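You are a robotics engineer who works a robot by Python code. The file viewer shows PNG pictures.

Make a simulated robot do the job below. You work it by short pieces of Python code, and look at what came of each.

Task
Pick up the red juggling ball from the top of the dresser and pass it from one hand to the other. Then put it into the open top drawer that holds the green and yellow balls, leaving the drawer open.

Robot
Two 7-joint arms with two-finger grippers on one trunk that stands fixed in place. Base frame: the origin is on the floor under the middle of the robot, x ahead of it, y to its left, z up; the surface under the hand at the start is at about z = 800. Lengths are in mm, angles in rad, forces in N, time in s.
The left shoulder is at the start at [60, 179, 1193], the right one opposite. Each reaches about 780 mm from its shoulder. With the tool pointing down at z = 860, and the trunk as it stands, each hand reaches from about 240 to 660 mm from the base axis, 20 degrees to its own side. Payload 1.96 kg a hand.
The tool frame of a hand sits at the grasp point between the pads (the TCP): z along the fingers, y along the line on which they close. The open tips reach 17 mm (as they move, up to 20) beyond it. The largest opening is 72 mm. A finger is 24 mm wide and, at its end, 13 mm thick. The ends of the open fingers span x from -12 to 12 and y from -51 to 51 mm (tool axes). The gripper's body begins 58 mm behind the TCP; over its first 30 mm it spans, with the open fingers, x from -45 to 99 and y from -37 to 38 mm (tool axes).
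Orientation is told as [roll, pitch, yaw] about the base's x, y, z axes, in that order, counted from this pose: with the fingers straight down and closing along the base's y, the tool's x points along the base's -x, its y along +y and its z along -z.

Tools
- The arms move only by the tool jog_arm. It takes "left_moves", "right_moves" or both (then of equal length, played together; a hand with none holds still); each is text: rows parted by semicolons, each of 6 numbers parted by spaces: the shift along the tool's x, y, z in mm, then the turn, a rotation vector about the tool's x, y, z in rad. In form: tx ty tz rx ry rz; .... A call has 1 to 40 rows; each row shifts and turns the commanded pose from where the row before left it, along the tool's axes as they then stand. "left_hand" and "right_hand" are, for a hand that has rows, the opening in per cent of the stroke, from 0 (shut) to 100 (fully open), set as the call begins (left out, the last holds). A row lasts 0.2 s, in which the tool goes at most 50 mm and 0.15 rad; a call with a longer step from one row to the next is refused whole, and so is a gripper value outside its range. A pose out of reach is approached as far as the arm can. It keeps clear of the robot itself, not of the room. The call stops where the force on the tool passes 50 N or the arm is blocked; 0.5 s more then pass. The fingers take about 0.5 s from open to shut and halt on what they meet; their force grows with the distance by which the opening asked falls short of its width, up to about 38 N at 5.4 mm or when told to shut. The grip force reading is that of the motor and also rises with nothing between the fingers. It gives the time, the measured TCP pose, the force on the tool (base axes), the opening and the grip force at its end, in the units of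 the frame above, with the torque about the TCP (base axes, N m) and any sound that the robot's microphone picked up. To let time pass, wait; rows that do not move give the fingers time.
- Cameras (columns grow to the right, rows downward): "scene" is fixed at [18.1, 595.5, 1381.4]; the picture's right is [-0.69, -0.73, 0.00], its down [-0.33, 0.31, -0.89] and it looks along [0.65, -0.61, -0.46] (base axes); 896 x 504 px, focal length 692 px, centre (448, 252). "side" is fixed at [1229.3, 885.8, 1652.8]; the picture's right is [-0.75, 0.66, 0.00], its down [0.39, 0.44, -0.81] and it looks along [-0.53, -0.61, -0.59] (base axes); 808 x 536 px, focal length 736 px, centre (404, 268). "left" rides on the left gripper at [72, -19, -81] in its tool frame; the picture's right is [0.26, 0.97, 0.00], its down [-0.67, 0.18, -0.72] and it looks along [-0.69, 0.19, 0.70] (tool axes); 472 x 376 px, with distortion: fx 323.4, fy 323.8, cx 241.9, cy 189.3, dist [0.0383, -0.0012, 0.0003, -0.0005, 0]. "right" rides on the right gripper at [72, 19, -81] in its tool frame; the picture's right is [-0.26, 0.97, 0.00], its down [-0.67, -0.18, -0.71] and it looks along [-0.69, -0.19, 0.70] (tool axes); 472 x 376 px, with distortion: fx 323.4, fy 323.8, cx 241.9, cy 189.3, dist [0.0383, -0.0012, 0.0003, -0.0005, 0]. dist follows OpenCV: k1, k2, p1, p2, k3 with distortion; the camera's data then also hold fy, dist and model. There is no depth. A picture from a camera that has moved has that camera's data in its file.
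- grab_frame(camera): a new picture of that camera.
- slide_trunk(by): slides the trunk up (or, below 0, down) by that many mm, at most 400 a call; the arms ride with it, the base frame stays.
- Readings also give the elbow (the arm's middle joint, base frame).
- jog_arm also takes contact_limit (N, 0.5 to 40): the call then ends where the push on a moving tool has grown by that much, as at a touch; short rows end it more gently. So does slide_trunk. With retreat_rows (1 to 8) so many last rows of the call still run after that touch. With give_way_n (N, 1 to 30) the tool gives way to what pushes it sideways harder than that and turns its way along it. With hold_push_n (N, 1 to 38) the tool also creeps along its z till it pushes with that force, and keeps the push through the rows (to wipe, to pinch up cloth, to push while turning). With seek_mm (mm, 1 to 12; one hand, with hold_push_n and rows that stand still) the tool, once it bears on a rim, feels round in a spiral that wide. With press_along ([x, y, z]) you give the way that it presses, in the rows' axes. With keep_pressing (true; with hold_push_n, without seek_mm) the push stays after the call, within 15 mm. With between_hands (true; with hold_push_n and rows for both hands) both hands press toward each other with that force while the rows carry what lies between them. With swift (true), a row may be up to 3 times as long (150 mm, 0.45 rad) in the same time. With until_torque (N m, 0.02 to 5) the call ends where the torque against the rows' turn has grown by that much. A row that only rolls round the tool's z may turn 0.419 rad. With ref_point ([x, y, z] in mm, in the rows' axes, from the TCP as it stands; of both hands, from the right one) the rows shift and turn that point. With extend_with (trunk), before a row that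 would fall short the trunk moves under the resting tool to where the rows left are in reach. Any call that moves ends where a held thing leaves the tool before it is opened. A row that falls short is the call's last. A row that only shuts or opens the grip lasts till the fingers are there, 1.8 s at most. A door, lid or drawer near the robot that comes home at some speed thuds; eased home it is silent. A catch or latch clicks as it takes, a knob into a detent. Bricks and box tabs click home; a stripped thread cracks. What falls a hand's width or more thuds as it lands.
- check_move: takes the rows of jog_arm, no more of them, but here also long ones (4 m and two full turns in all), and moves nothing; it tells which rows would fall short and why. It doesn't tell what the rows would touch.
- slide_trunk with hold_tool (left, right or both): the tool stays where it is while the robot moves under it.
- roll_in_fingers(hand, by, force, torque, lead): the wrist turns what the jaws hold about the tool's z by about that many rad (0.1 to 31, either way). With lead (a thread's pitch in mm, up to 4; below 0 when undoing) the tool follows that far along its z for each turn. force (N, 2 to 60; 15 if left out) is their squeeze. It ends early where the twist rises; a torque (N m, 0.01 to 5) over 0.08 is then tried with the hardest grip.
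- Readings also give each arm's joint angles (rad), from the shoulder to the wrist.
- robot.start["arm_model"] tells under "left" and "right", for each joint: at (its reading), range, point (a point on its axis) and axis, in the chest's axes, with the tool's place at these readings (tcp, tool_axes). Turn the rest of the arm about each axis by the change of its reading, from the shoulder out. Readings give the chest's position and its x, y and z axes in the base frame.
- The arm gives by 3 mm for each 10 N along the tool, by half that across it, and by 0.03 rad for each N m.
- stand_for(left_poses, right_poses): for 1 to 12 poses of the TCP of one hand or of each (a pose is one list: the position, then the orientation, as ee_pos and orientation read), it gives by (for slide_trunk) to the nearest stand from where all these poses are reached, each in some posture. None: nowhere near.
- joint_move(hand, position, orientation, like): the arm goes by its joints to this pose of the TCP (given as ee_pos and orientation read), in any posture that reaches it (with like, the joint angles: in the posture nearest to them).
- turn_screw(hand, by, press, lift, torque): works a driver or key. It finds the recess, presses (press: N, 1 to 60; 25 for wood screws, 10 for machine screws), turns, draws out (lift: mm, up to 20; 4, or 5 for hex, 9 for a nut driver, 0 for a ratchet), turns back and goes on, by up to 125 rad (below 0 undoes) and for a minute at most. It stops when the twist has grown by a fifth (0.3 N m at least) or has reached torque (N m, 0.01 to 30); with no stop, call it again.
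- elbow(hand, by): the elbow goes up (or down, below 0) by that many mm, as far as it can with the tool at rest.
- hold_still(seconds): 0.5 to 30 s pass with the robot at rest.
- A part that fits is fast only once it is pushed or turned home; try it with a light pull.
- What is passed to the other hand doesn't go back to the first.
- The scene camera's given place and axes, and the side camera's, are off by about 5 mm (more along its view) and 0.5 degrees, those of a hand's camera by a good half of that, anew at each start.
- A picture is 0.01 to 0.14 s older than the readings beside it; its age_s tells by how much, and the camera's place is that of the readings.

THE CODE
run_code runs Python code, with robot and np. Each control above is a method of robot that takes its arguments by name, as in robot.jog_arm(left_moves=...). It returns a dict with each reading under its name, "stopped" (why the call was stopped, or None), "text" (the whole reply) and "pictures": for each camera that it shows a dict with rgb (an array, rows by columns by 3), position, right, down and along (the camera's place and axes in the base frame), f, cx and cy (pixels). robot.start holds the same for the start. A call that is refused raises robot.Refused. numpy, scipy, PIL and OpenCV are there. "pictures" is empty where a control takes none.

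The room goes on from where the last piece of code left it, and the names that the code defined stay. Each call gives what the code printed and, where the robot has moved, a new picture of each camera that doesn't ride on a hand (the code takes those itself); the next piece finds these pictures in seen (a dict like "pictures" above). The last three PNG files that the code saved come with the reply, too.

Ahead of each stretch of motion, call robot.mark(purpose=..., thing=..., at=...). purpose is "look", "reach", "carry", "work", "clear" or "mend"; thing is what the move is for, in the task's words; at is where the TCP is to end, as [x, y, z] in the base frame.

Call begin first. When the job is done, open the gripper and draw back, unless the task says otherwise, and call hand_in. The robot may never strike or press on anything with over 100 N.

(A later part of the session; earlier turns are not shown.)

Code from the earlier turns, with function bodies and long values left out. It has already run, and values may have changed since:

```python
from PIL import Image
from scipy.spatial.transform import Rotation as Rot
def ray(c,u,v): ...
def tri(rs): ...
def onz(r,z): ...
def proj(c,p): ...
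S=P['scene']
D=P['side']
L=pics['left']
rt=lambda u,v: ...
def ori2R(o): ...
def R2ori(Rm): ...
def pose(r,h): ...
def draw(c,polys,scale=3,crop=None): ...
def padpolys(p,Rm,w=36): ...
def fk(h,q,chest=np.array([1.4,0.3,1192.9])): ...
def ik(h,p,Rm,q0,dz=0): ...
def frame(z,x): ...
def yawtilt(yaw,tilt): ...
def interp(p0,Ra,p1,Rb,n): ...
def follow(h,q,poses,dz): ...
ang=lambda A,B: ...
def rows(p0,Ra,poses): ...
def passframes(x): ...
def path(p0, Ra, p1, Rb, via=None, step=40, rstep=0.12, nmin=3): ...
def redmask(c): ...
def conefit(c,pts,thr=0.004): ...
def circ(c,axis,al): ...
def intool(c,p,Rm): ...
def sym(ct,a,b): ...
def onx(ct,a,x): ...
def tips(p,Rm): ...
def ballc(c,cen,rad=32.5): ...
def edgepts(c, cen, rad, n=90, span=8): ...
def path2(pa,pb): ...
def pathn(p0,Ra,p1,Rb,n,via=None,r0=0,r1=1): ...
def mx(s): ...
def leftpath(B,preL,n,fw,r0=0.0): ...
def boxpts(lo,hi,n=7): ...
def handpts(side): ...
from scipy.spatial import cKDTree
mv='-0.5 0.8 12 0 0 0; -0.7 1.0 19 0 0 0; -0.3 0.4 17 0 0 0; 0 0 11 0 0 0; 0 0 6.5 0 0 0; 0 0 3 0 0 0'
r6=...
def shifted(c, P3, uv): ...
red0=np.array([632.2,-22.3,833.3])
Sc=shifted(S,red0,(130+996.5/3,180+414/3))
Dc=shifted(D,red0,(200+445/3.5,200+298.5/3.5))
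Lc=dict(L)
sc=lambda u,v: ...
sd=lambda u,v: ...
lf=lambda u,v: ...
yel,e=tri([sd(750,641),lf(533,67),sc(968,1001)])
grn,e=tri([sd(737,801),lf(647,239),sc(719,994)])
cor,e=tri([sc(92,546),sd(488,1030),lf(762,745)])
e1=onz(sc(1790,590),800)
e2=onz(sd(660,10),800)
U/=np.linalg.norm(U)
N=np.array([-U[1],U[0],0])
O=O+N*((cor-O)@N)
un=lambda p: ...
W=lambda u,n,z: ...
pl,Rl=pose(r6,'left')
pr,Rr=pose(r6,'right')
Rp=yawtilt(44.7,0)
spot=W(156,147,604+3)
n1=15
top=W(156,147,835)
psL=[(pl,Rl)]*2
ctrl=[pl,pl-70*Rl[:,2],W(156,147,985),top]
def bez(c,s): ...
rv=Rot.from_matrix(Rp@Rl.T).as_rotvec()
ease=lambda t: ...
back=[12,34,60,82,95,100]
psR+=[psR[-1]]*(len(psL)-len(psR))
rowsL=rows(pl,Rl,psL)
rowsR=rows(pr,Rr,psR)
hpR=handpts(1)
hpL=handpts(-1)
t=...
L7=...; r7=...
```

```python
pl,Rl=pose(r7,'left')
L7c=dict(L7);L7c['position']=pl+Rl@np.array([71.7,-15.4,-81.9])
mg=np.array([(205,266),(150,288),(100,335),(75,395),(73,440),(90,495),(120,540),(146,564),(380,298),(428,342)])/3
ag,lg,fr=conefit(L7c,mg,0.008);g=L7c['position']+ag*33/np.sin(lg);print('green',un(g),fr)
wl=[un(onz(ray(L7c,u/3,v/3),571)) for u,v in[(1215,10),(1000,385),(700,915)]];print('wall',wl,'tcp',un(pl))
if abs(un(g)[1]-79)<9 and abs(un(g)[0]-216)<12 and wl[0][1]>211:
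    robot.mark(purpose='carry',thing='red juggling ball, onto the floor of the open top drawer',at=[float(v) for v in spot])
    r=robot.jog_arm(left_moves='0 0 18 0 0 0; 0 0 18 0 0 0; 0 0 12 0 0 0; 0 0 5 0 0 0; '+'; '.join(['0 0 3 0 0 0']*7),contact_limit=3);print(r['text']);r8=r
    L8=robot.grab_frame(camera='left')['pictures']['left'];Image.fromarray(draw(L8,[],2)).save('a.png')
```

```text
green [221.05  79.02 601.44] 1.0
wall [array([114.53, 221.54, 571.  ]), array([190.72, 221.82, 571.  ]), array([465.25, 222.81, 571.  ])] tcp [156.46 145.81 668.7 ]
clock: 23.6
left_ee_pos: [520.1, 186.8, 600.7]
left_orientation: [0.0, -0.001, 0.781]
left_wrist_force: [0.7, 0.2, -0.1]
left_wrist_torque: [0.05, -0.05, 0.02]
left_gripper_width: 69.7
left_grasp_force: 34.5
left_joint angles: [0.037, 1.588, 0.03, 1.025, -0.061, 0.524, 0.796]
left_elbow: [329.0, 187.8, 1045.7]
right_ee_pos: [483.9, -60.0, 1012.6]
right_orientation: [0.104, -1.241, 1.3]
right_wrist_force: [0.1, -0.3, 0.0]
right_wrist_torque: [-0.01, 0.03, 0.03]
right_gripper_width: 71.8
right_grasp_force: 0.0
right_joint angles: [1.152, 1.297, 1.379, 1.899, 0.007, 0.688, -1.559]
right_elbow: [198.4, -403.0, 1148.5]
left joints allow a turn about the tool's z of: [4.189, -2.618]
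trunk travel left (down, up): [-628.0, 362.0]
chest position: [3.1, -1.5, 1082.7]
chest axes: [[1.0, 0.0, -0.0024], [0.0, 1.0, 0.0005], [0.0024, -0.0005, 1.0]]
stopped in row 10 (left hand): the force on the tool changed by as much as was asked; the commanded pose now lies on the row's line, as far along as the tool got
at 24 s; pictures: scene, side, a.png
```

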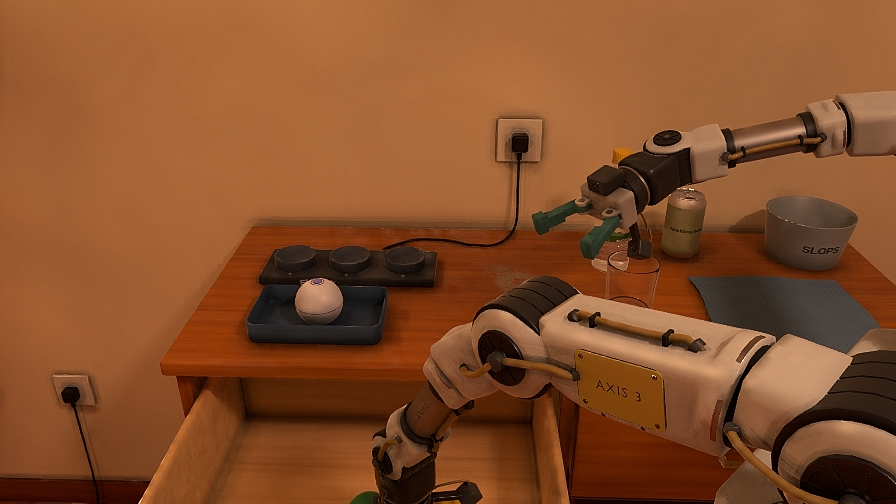

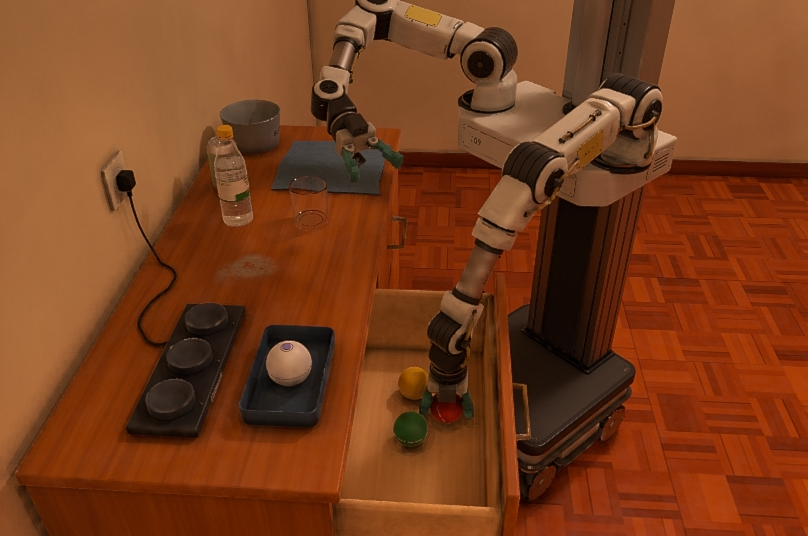

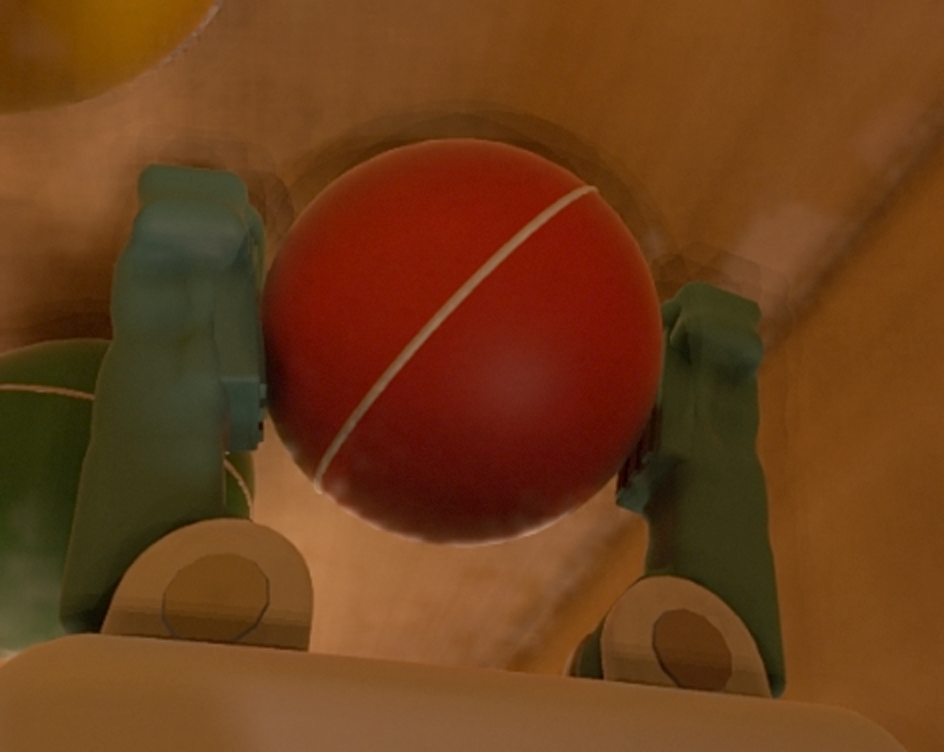

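```python
pl,Rl=pose(r8,'left')
ups=[5,12,22,34,42,45,45,40,28,14,5]
mv='; '.join('0 0 %d 0 0 0'%-u for u in ups)
t=robot.check_move(left_moves=mv)['text'];print(t)
robot.mark(purpose='clear',thing='red juggling ball in the open top drawer',at=[float(v) for v in pl+[0,0,sum(ups)]])
r=robot.jog_arm(left_moves='0 0 0 0 0 0',left_hand=100);print({k:r[k] for k in('stopped','left_gripper_width','left_grasp_force','left_wrist_force')})
if t.startswith('every') and r['left_gripper_width']>71:
    r=robot.jog_arm(left_moves=mv);print(r['text'])
L9=robot.grab_frame(camera='left')['pictures']['left']
D9=robot.grab_frame(camera='side')['pictures']['side']
Image.fromarray(np.hstack([draw(D,[],3,(200,110,560,536)),draw(D9,[],3,(200,110,560,536))])).save('a.png')
Image.fromarray(draw(L9,[],2)).save('b.png')
```

```text
every row is in reach
{'stopped': None, 'left_gripper_width': 72.0, 'left_grasp_force': 0.1, 'left_wrist_force': [-0.1, 0.8, -0.2]}
clock: 26.9
left_ee_pos: [519.5, 187.7, 893.7]
left_orientation: [0.0, -0.001, 0.781]
left_wrist_force: [0.1, 0.3, -0.1]
left_wrist_torque: [0.03, 0.02, -0.02]
left_gripper_width: 72.0
left_grasp_force: 0.0
left_joint angles: [0.038, 0.703, 0.026, 1.602, -0.024, 0.833, 0.778]
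left_elbow: [261.9, 186.6, 1266.5]
right_ee_pos: [483.8, -60.1, 1012.7]
right_orientation: [0.104, -1.241, 1.3]
right_wrist_force: [0.3, -1.3, 1.2]
right_wrist_torque: [0.0, 0.04, 0.01]
right_gripper_width: 71.8
right_grasp_force: 0.1
right_joint angles: [1.152, 1.297, 1.379, 1.897, 0.007, 0.688, -1.559]
right_elbow: [198.4, -403.0, 1148.5]
left joints allow a turn about the tool's z of: [4.189, -2.618]
trunk travel left (down, up): [-628.0, 362.0]
chest position: [2.8, -1.5, 1082.8]
chest axes: [[1.0, 0.0, -0.0021], [0.0, 1.0, 0.0005], [0.0021, -0.0005, 1.0]]
at 27 s; pictures: scene, side, b.png
```

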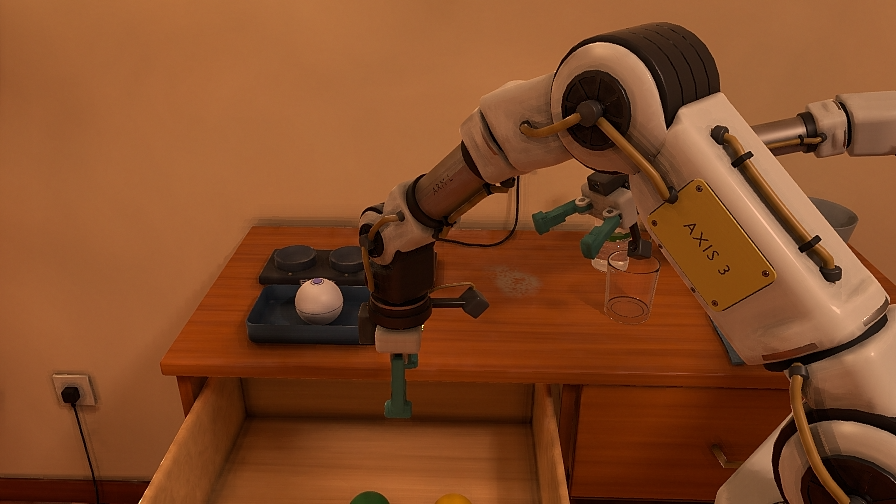

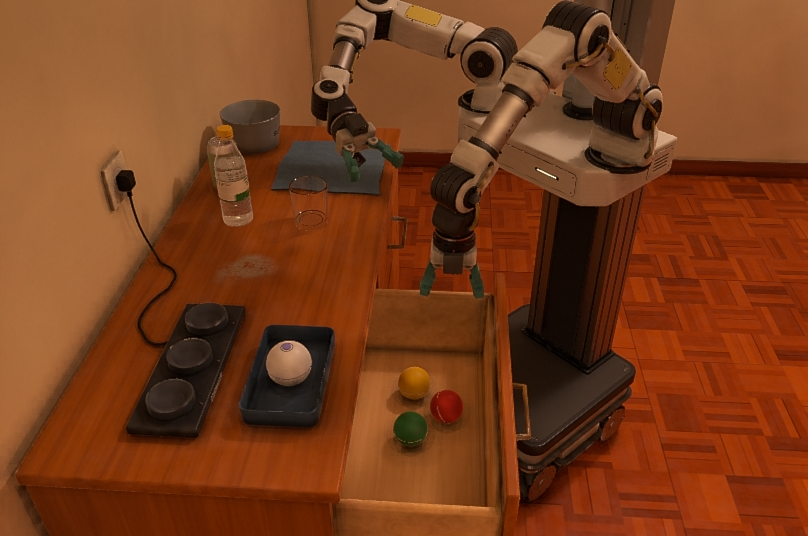

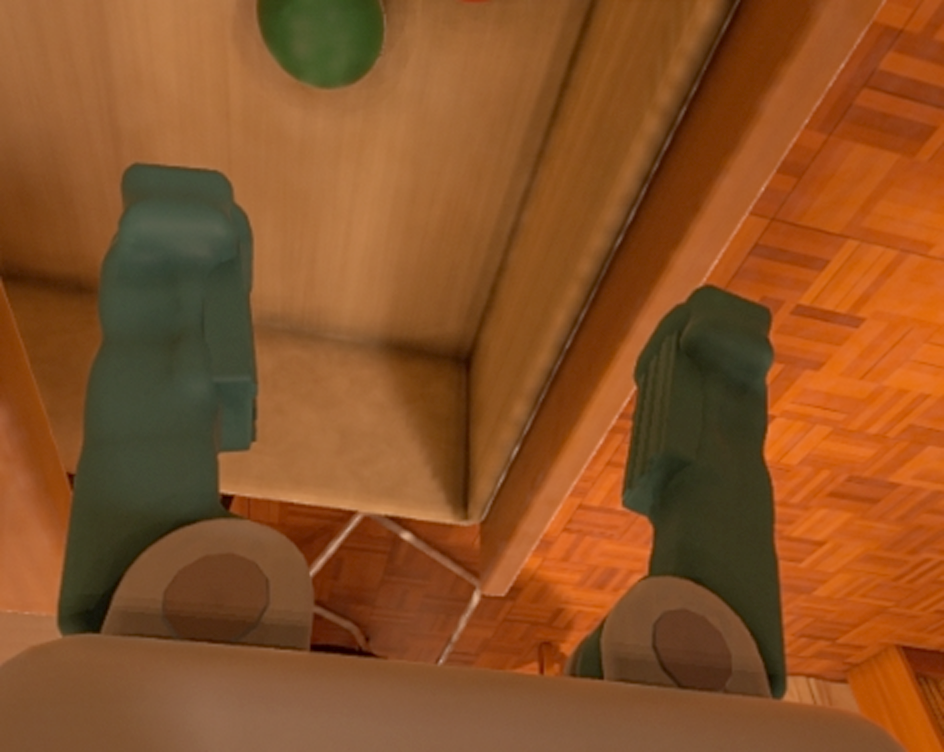

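Request:
hand_in()

```text
Handed in.
```

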